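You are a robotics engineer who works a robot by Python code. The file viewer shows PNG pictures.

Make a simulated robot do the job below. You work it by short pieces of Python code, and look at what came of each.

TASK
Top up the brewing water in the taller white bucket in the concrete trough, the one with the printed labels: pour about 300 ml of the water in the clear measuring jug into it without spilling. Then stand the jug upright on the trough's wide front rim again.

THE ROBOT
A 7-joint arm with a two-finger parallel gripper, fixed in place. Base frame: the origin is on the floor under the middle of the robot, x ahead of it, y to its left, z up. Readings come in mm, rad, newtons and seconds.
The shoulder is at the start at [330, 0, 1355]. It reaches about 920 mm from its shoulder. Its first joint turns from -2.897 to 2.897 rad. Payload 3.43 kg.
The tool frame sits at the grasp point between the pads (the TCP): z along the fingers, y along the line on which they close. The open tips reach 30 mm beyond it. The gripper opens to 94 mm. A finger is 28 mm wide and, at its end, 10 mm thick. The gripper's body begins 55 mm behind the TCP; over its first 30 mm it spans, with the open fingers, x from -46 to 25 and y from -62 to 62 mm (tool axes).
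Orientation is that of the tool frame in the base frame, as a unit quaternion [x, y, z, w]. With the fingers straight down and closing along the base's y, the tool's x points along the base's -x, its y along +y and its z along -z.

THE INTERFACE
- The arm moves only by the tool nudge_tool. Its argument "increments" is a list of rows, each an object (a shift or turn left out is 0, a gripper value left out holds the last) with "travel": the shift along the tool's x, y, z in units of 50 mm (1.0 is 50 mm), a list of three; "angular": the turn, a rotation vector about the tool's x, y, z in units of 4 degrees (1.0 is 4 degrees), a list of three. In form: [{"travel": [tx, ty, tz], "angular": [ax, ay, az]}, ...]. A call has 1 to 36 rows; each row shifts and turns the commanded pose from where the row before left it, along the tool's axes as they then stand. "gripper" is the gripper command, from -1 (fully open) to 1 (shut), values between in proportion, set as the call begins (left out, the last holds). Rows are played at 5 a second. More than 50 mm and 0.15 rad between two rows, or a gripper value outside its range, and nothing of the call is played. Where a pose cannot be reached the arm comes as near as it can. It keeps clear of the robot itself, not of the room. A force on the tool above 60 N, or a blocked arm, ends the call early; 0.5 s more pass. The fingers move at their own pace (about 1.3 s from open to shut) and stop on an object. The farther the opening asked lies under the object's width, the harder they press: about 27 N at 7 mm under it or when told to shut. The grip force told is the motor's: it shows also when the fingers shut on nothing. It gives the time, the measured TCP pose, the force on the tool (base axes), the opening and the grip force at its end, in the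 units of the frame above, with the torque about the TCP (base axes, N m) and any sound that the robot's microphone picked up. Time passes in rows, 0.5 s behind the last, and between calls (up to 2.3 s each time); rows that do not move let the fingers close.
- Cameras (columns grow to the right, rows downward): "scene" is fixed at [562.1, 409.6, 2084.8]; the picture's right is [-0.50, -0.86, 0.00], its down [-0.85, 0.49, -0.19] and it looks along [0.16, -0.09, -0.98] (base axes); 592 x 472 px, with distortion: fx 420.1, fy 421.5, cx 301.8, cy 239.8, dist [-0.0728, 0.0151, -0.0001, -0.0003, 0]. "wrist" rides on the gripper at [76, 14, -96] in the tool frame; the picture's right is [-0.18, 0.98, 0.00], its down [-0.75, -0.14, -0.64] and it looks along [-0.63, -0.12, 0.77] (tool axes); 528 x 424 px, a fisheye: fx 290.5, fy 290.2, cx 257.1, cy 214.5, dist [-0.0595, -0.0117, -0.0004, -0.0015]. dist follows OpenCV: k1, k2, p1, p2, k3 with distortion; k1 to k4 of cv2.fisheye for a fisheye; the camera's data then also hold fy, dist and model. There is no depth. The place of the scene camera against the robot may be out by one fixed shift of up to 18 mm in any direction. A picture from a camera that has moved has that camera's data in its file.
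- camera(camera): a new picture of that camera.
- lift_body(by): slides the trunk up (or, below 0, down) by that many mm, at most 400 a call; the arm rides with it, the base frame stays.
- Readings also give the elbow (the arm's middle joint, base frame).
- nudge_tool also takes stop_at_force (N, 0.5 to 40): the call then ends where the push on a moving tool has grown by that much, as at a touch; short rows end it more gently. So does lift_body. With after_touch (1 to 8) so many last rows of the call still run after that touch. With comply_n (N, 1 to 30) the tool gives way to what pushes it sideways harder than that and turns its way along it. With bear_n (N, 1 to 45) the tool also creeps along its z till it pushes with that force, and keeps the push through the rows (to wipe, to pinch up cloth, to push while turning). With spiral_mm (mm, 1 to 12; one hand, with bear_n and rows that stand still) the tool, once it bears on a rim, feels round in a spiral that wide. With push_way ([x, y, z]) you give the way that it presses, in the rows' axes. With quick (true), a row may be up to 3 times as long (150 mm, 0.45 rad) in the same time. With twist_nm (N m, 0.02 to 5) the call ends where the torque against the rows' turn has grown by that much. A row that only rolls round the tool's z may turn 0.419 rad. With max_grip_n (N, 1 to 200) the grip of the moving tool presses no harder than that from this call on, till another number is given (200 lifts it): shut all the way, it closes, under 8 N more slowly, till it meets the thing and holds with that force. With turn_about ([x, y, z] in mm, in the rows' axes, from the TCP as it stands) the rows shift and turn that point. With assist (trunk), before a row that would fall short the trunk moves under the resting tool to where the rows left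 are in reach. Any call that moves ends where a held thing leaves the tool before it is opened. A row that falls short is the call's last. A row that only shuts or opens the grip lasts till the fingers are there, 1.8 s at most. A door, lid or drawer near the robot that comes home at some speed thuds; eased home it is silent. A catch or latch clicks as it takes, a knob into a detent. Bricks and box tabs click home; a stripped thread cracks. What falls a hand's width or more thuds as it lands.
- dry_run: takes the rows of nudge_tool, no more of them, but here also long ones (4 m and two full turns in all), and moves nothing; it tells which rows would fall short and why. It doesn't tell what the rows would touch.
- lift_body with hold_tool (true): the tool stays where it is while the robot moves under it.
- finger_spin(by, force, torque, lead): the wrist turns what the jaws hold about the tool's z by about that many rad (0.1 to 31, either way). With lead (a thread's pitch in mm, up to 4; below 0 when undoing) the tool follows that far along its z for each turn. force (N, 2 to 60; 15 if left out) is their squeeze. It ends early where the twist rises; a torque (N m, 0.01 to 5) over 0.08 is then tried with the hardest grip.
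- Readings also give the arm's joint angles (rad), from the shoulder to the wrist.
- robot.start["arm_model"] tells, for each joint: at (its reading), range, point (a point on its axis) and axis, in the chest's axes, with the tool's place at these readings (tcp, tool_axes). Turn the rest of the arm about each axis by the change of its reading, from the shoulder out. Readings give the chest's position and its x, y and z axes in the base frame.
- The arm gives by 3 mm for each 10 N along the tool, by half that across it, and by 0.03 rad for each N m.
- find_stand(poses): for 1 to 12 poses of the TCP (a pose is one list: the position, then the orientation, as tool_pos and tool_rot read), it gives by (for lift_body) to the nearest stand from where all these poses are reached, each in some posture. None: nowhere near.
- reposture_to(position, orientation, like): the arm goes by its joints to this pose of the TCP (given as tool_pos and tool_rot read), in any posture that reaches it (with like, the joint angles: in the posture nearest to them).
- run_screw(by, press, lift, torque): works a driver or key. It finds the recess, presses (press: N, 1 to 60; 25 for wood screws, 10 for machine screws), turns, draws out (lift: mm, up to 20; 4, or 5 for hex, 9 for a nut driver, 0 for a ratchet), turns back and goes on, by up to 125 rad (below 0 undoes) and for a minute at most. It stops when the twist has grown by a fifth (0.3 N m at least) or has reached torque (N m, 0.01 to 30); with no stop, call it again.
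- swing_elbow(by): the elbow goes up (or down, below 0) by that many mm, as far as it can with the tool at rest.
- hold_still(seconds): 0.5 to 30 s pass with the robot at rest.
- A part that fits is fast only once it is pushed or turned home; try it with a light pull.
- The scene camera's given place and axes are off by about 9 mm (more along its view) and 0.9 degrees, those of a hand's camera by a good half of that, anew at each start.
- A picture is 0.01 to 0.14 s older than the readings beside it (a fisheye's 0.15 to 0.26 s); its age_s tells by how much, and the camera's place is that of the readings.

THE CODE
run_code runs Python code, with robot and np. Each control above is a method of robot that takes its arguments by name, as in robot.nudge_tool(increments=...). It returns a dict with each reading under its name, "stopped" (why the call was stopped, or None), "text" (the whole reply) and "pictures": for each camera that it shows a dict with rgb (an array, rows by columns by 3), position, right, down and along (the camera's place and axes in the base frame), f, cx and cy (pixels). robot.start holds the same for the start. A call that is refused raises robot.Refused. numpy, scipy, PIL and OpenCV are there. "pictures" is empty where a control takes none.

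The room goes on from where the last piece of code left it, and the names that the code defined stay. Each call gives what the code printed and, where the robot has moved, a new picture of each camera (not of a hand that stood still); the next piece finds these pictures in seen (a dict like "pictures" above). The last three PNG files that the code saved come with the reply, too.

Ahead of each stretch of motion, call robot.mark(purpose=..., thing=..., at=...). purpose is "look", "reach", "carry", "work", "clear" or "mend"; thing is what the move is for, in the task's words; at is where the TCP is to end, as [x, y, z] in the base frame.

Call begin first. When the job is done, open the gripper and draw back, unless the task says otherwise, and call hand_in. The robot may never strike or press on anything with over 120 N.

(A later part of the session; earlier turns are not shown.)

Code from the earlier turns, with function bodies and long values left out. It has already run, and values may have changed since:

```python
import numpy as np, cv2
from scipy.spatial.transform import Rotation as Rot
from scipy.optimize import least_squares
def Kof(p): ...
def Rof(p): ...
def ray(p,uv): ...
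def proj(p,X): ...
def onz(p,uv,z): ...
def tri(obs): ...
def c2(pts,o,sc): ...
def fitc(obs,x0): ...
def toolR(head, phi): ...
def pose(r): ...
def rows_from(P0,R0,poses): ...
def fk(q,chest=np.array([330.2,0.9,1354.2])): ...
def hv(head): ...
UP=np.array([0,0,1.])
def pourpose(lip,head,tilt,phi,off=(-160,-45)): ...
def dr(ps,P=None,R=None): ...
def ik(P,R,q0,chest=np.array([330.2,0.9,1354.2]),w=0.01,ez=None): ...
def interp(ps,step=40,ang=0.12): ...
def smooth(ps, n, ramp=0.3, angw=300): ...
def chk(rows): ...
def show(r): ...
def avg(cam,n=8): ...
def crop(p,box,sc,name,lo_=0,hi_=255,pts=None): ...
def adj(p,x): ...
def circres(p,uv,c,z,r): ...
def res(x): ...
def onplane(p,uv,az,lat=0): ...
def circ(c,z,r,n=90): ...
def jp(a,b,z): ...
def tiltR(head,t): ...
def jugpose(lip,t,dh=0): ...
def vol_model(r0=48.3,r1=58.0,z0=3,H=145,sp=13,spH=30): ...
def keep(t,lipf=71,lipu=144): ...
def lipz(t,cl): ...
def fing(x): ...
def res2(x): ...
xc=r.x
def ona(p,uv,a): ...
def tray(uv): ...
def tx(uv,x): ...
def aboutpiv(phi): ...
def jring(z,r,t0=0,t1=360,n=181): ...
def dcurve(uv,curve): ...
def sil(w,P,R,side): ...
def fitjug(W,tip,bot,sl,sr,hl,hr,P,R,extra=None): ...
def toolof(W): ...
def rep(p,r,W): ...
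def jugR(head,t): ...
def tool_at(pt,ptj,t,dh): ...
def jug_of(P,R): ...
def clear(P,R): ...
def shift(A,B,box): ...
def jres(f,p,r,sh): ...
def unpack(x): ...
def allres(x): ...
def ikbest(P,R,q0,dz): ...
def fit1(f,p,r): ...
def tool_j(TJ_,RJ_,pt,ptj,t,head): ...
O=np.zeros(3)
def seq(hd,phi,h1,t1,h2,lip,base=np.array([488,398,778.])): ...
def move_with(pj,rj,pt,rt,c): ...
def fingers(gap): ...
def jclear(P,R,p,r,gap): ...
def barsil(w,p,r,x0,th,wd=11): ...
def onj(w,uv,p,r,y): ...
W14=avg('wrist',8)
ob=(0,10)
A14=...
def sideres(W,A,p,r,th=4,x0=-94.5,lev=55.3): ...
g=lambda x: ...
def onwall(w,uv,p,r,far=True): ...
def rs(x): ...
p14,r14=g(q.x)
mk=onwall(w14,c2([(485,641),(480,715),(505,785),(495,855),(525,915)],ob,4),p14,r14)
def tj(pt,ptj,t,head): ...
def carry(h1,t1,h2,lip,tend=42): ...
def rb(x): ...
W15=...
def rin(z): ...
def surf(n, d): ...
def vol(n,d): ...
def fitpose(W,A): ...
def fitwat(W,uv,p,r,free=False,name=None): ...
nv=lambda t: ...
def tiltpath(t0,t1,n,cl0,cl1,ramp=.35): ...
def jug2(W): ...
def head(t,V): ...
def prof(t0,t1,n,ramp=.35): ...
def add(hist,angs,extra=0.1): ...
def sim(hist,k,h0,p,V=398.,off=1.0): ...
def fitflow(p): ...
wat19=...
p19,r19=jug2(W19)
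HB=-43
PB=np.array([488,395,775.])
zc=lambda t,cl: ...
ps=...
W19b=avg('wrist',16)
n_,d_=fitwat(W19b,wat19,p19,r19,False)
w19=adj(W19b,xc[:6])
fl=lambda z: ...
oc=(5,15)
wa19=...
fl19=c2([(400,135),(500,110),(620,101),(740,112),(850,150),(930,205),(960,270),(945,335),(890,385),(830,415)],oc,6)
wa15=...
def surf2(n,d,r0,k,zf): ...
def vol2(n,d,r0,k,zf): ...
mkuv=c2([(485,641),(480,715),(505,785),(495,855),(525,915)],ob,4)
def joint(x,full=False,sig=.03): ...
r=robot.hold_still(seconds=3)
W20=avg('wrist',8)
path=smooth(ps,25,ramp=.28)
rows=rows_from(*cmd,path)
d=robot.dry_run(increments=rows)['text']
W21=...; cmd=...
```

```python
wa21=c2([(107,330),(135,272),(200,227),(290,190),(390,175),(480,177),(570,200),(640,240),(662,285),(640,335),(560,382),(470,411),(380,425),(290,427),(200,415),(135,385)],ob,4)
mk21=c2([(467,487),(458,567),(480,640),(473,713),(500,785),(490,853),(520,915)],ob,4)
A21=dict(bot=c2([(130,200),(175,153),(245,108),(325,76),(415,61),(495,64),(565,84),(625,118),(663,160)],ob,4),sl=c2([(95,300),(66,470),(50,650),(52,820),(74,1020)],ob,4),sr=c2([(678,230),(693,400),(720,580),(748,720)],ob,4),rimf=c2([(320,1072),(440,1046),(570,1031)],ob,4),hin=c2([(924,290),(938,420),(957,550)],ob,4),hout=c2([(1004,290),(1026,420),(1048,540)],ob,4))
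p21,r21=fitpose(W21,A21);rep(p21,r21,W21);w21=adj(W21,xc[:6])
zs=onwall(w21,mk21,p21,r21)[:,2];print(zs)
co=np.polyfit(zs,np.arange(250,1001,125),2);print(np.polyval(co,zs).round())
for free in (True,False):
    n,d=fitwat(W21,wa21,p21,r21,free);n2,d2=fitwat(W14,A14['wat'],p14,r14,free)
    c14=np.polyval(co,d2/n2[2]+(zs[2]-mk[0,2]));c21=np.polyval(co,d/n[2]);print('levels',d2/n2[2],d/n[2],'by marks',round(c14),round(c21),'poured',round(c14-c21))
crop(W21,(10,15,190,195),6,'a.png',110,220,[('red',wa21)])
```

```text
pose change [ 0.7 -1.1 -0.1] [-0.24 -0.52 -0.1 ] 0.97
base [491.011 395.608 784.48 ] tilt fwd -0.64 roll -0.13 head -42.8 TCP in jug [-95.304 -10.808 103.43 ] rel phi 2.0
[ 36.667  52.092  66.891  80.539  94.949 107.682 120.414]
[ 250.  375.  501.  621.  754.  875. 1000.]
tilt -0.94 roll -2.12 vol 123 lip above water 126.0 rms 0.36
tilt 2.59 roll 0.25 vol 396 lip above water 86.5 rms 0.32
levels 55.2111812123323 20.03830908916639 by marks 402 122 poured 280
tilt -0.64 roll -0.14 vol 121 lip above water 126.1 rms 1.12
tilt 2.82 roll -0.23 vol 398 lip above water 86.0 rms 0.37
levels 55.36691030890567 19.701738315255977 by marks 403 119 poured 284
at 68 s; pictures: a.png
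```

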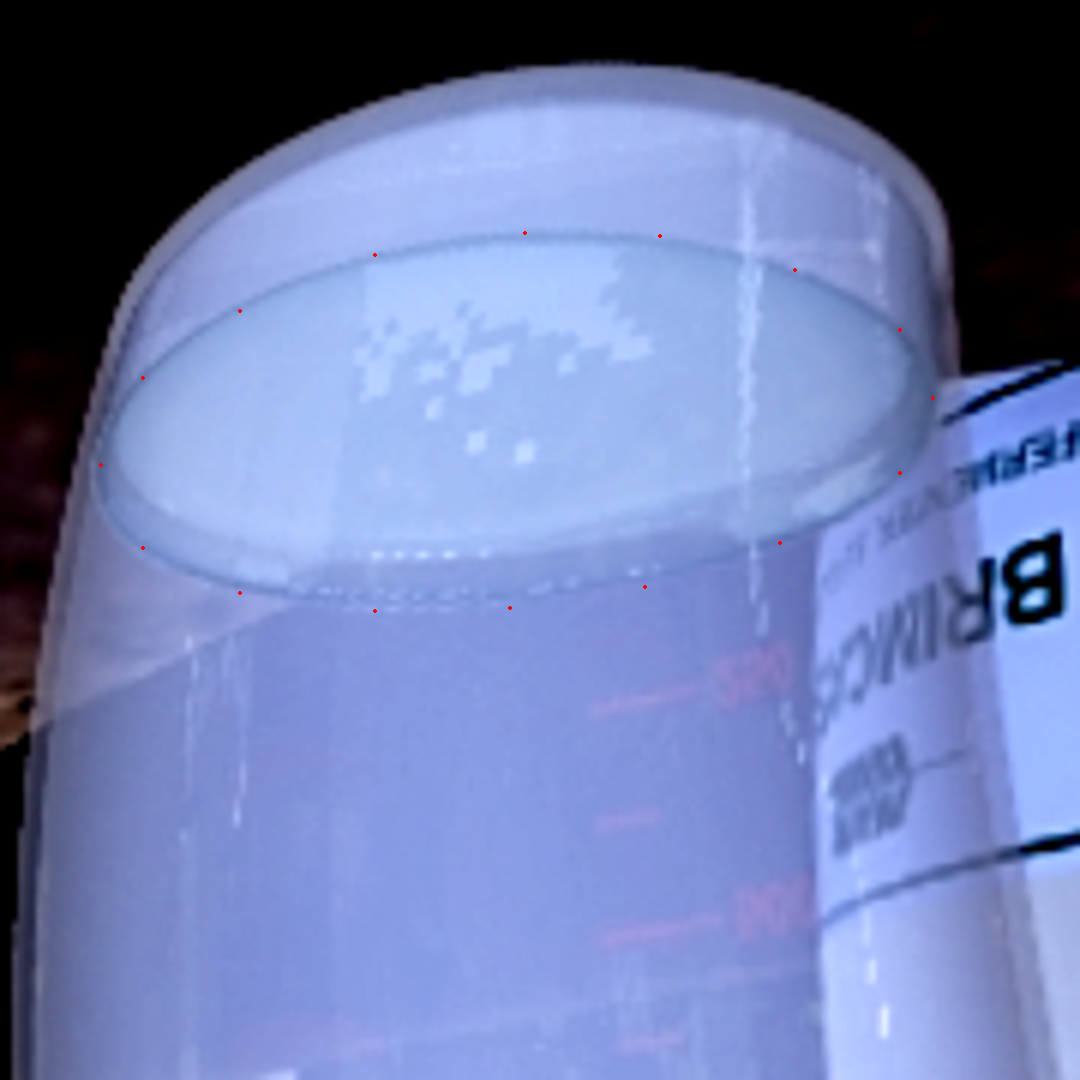

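```python
steps=[2,2,2,1.5,1.2,1,1,1,1,1,1,1]
path=[(cmd[0]-[0,0,z],cmd[1]) for z in np.cumsum(steps)]
rows=rows_from(*cmd,path);d=robot.dry_run(increments=rows)['text'];print(d)
if d.startswith('every'):
    robot.mark(purpose='carry',thing='the clear measuring jug',at=(cmd[0]-[0,0,9.5]).tolist())
    last=robot.nudge_tool(increments=rows,stop_at_force=2.0);show(last)
    W22=avg('wrist',6);print(shift(W21,W22,(25,20,165,70)))
```

```text
every row is in reach
time: 70.2
tool_pos: [411.9, 451.0, 878.8]
tool_rot: [-0.369, 0.805, 0.164, 0.433]
ft_force: [-0.7, -1.1, -2.7]
torque: [0.13, 0.24, 0.03]
finger_gap: 9.2
finger_force: 27.6
joint angles: [-0.906, 1.25, -2.293, 1.703, -2.864, 1.583, -0.845]
elbow: [520.5, 289.2, 1237.2]
joints allow a turn about the tool's z of: [3.84, -2.443]
trunk travel left (down, up): [-574.0, 36.0]
chest position: [330.1, 0.5, 1378.4]
chest axes: [[1.0, 0.0, -0.0002], [0.0, 1.0, -0.0002], [0.0002, 0.0002, 1.0]]
stopped in row 7: the force on the tool changed by as much as was asked; the commanded pose now lies on the row's line, as far along as the tool got
(array([ 0.179, -0.182], dtype=float32), 0.9928788051629115)
at 70 s; pictures: scene, wrist
```

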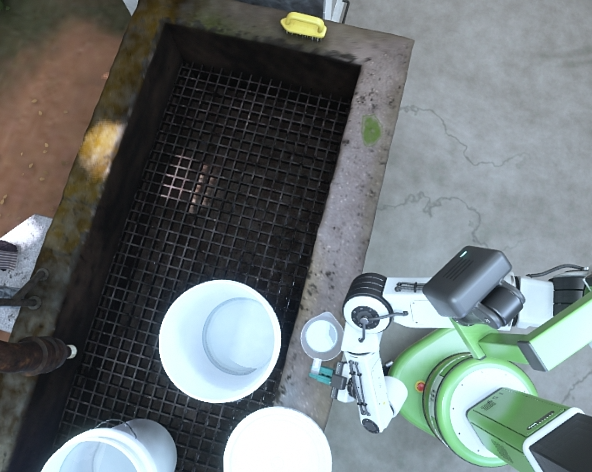

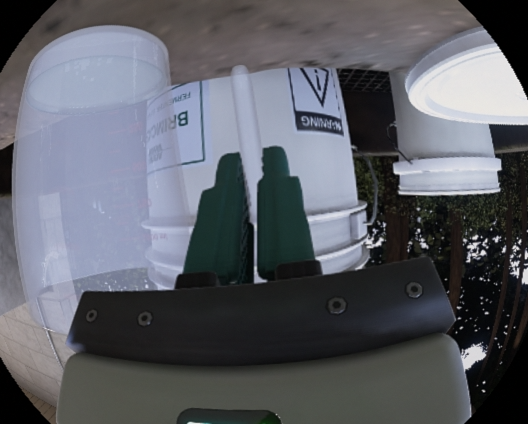

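```python
cmd=(np.array([cmd[0][0],cmd[0][1],878.6]),cmd[1])
tgt=(cmd[0]-[0,0,1.5],cmd[1])
last=robot.nudge_tool(increments=rows_from(*cmd,[(cmd[0]-[0,0,.75],cmd[1]),tgt])+[{}]*4);show(last);cmd=tgt
```

```text
time: 71.5
tool_pos: [411.7, 450.8, 878.5]
tool_rot: [-0.367, 0.804, 0.163, 0.438]
ft_force: [-1.0, -0.5, 1.4]
mean force: [-0.06, 0.16, 0.67]
torque: [0.07, -0.06, 0.0]
finger_gap: 9.2
finger_force: 26.8
joint angles: [-0.909, 1.246, -2.295, 1.702, -2.866, 1.588, -0.843]
elbow: [520.1, 289.5, 1236.1]
joints allow a turn about the tool's z of: [3.84, -2.443]
trunk travel left (down, up): [-574.0, 36.0]
chest position: [330.0, 0.5, 1378.4]
chest axes: [[1.0, 0.0, -0.0001], [0.0, 1.0, -0.0001], [0.0001, 0.0001, 1.0]]
at 72 s; pictures: scene, wrist
```

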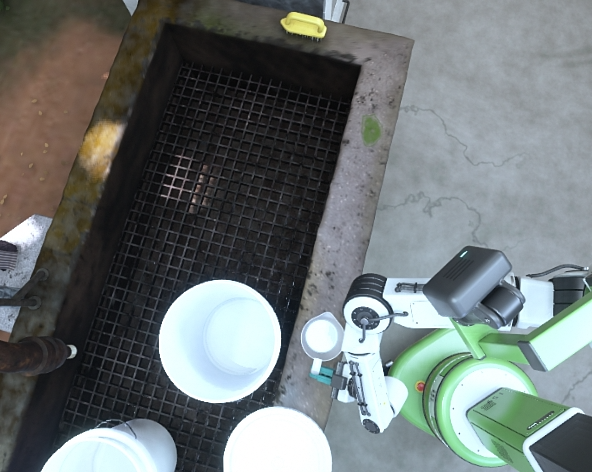

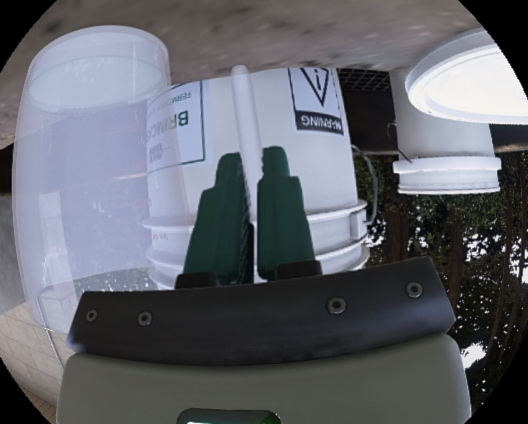

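```python
p,r_=jug_of(*cmd)
P,R=cmd
end_=(P-125*R[:,2]+[0,0,25]-12*r_[:,0],R)
path=smooth([cmd,(P-60*R[:,2],R),end_],10,ramp=.35)
print(np.array([jclear(*x,p,r_,28) for x in [cmd]+path]).T)
rows=rows_from(*cmd,path);d=robot.dry_run(increments=rows)['text'];print(d)
if d.startswith('every'):
    robot.mark(purpose='clear',thing='the clear measuring jug',at=end_[0].tolist())
    r=robot.nudge_tool(increments=[{}],gripper=0.404);print(r['finger_gap'],r['ft_force'],r['torque'],r['stopped'])
    if r['finger_gap']>24 and np.linalg.norm(r['ft_force'])<2.5:
        last=robot.nudge_tool(increments=rows[:6]+rows[6:]);show(last);cmd=end_
        S23=avg('scene',5);W23=avg('wrist',5)
        crop(S23,(130,250,400,472),4,'a.png');crop(W23,(0,0,528,300),2,'b.png')
```

```text
[[ 4.7  4.8  5.5  7.9  8.1 20.4 38.5 58.  75.1 84.9 86.9]
 [ 7.2  8.8  9.7 13.7 17.8 24.2 34.5 50.3 64.5 73.4 75.4]]
every row is in reach
27.5 [0.1, -0.5, 0.3] [-0.02, -0.01, 0.0] None
time: 75.0
tool_pos: [330.7, 386.3, 973.7]
tool_rot: [-0.367, 0.806, 0.166, 0.434]
ft_force: [0.6, 0.3, -0.2]
torque: [0.01, -0.02, -0.02]
finger_gap: 27.5
finger_force: 0.1
joint angles: [-1.162, 1.452, -2.302, 2.018, -2.534, 1.847, -0.545]
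elbow: [448.8, 344.0, 1309.2]
joints allow a turn about the tool's z of: [3.84, 0.0]
trunk travel left (down, up): [-574.0, 36.0]
chest position: [330.1, 0.5, 1378.4]
chest axes: [[1.0, 0.0, -0.0001], [0.0, 1.0, -0.0002], [0.0001, 0.0002, 1.0]]
at 75 s; pictures: scene, wrist, a.png, b.png
```

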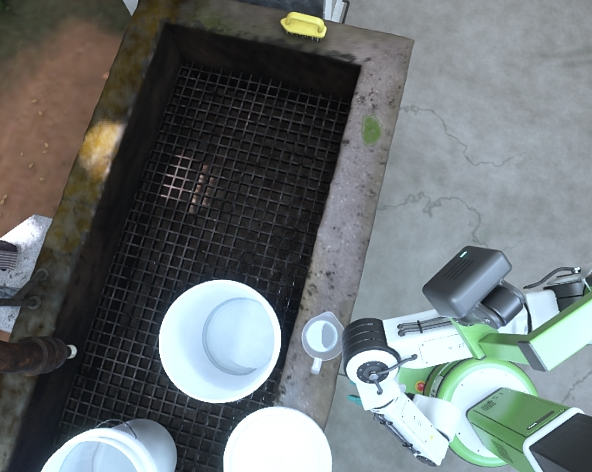

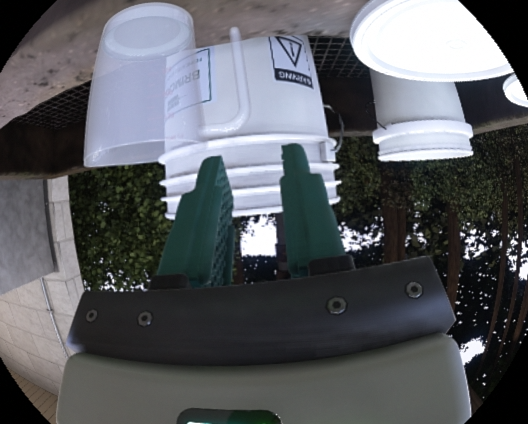

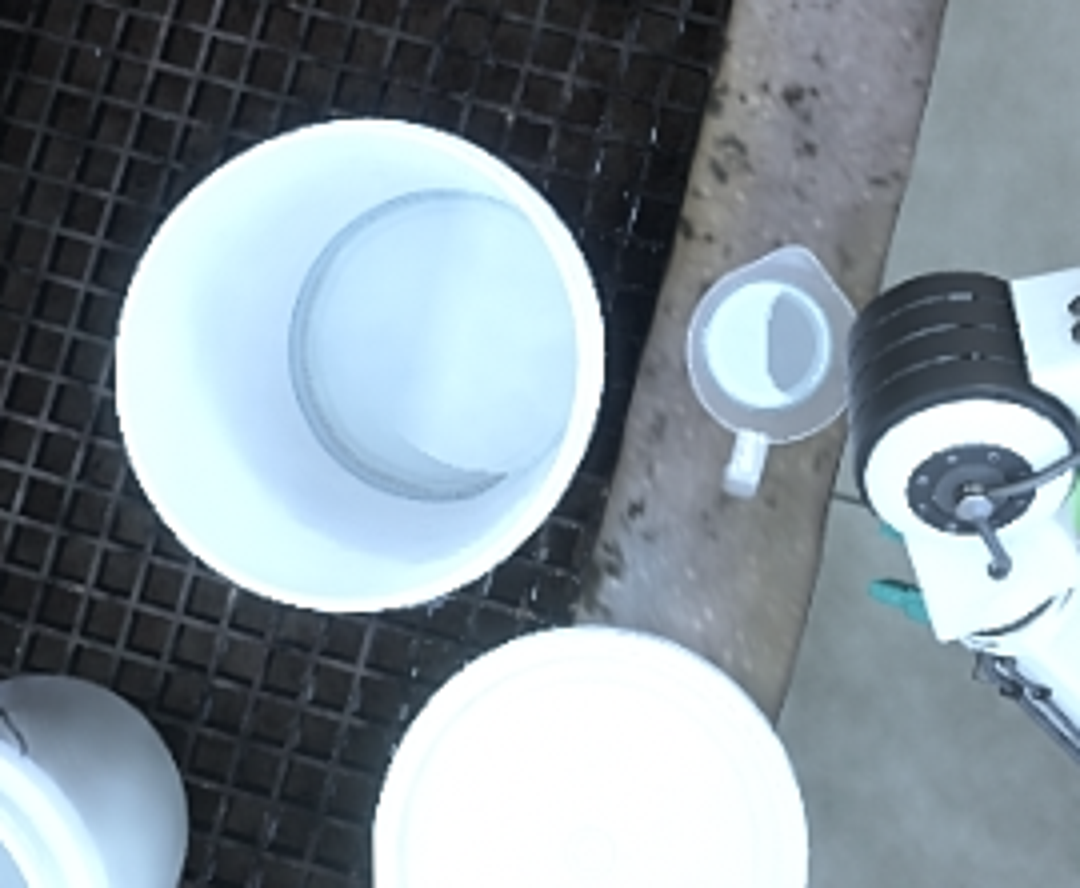

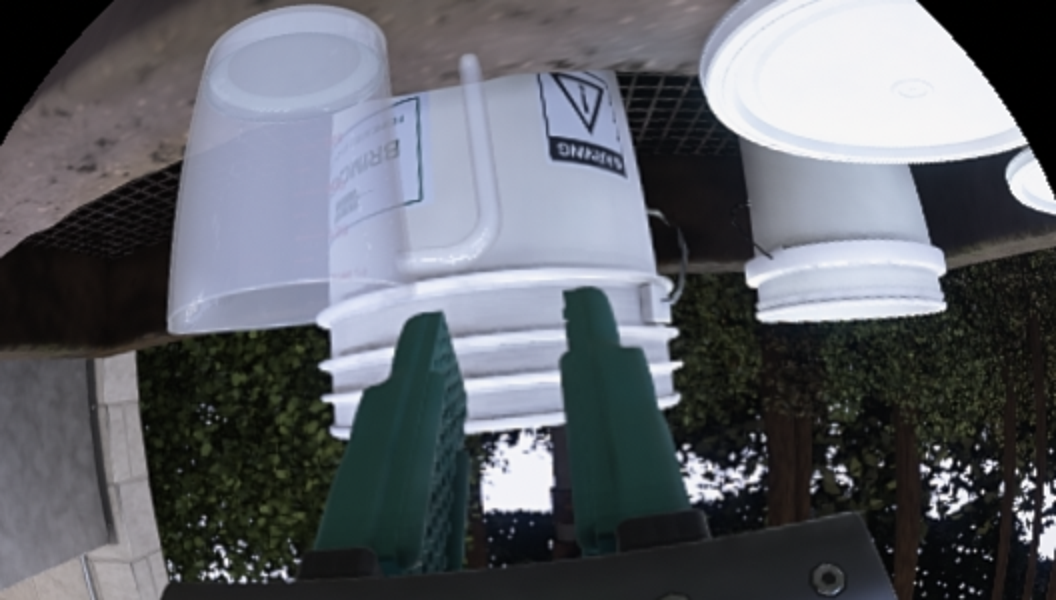

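```python
end_=(cmd[0]+[-12,-5,28],cmd[1])
path=smooth([cmd,end_],6,ramp=.5);print(np.array([jclear(*x,p,r_,94) for x in [cmd]+path]).T)
rows=rows_from(*cmd,path);d=robot.dry_run(increments=rows)['text'];print(d)
if d.startswith('every'):
    robot.mark(purpose='clear',thing='the clear measuring jug',at=end_[0].tolist())
    last=robot.nudge_tool(increments=rows,gripper=-1);show(last);cmd=end_
```

```text
[[ 86.9  87.9  92.4  99.7 107.1 111.5 112.5]
 [ 58.7  59.7  64.2  71.7  79.4  84.4  85.5]]
every row is in reach
time: 76.5
tool_pos: [318.9, 381.8, 1000.9]
tool_rot: [-0.368, 0.805, 0.166, 0.434]
ft_force: [0.5, 0.6, -1.1]
torque: [0.0, -0.02, -0.03]
finger_gap: 93.4
finger_force: 0.0
joint angles: [-1.155, 1.478, -2.238, 2.077, -2.494, 1.906, -0.564]
elbow: [452.8, 348.3, 1322.0]
joints allow a turn about the tool's z of: [3.665, 0.0]
trunk travel left (down, up): [-574.0, 36.0]
chest position: [329.5, 0.7, 1376.3]
chest axes: [[1.0, 0.0, -0.0001], [0.0, 1.0, -0.0001], [0.0001, 0.0001, 1.0]]
at 77 s; pictures: scene, wrist
```

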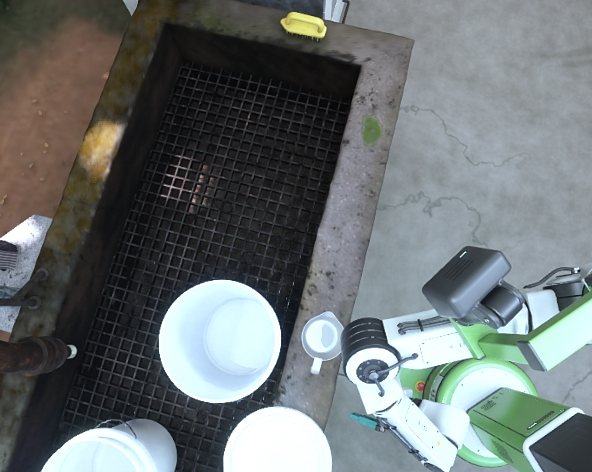

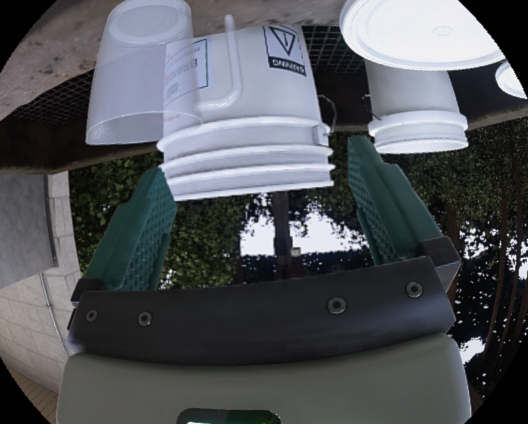

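Request:
hand_in()

```text
Handed in.
```

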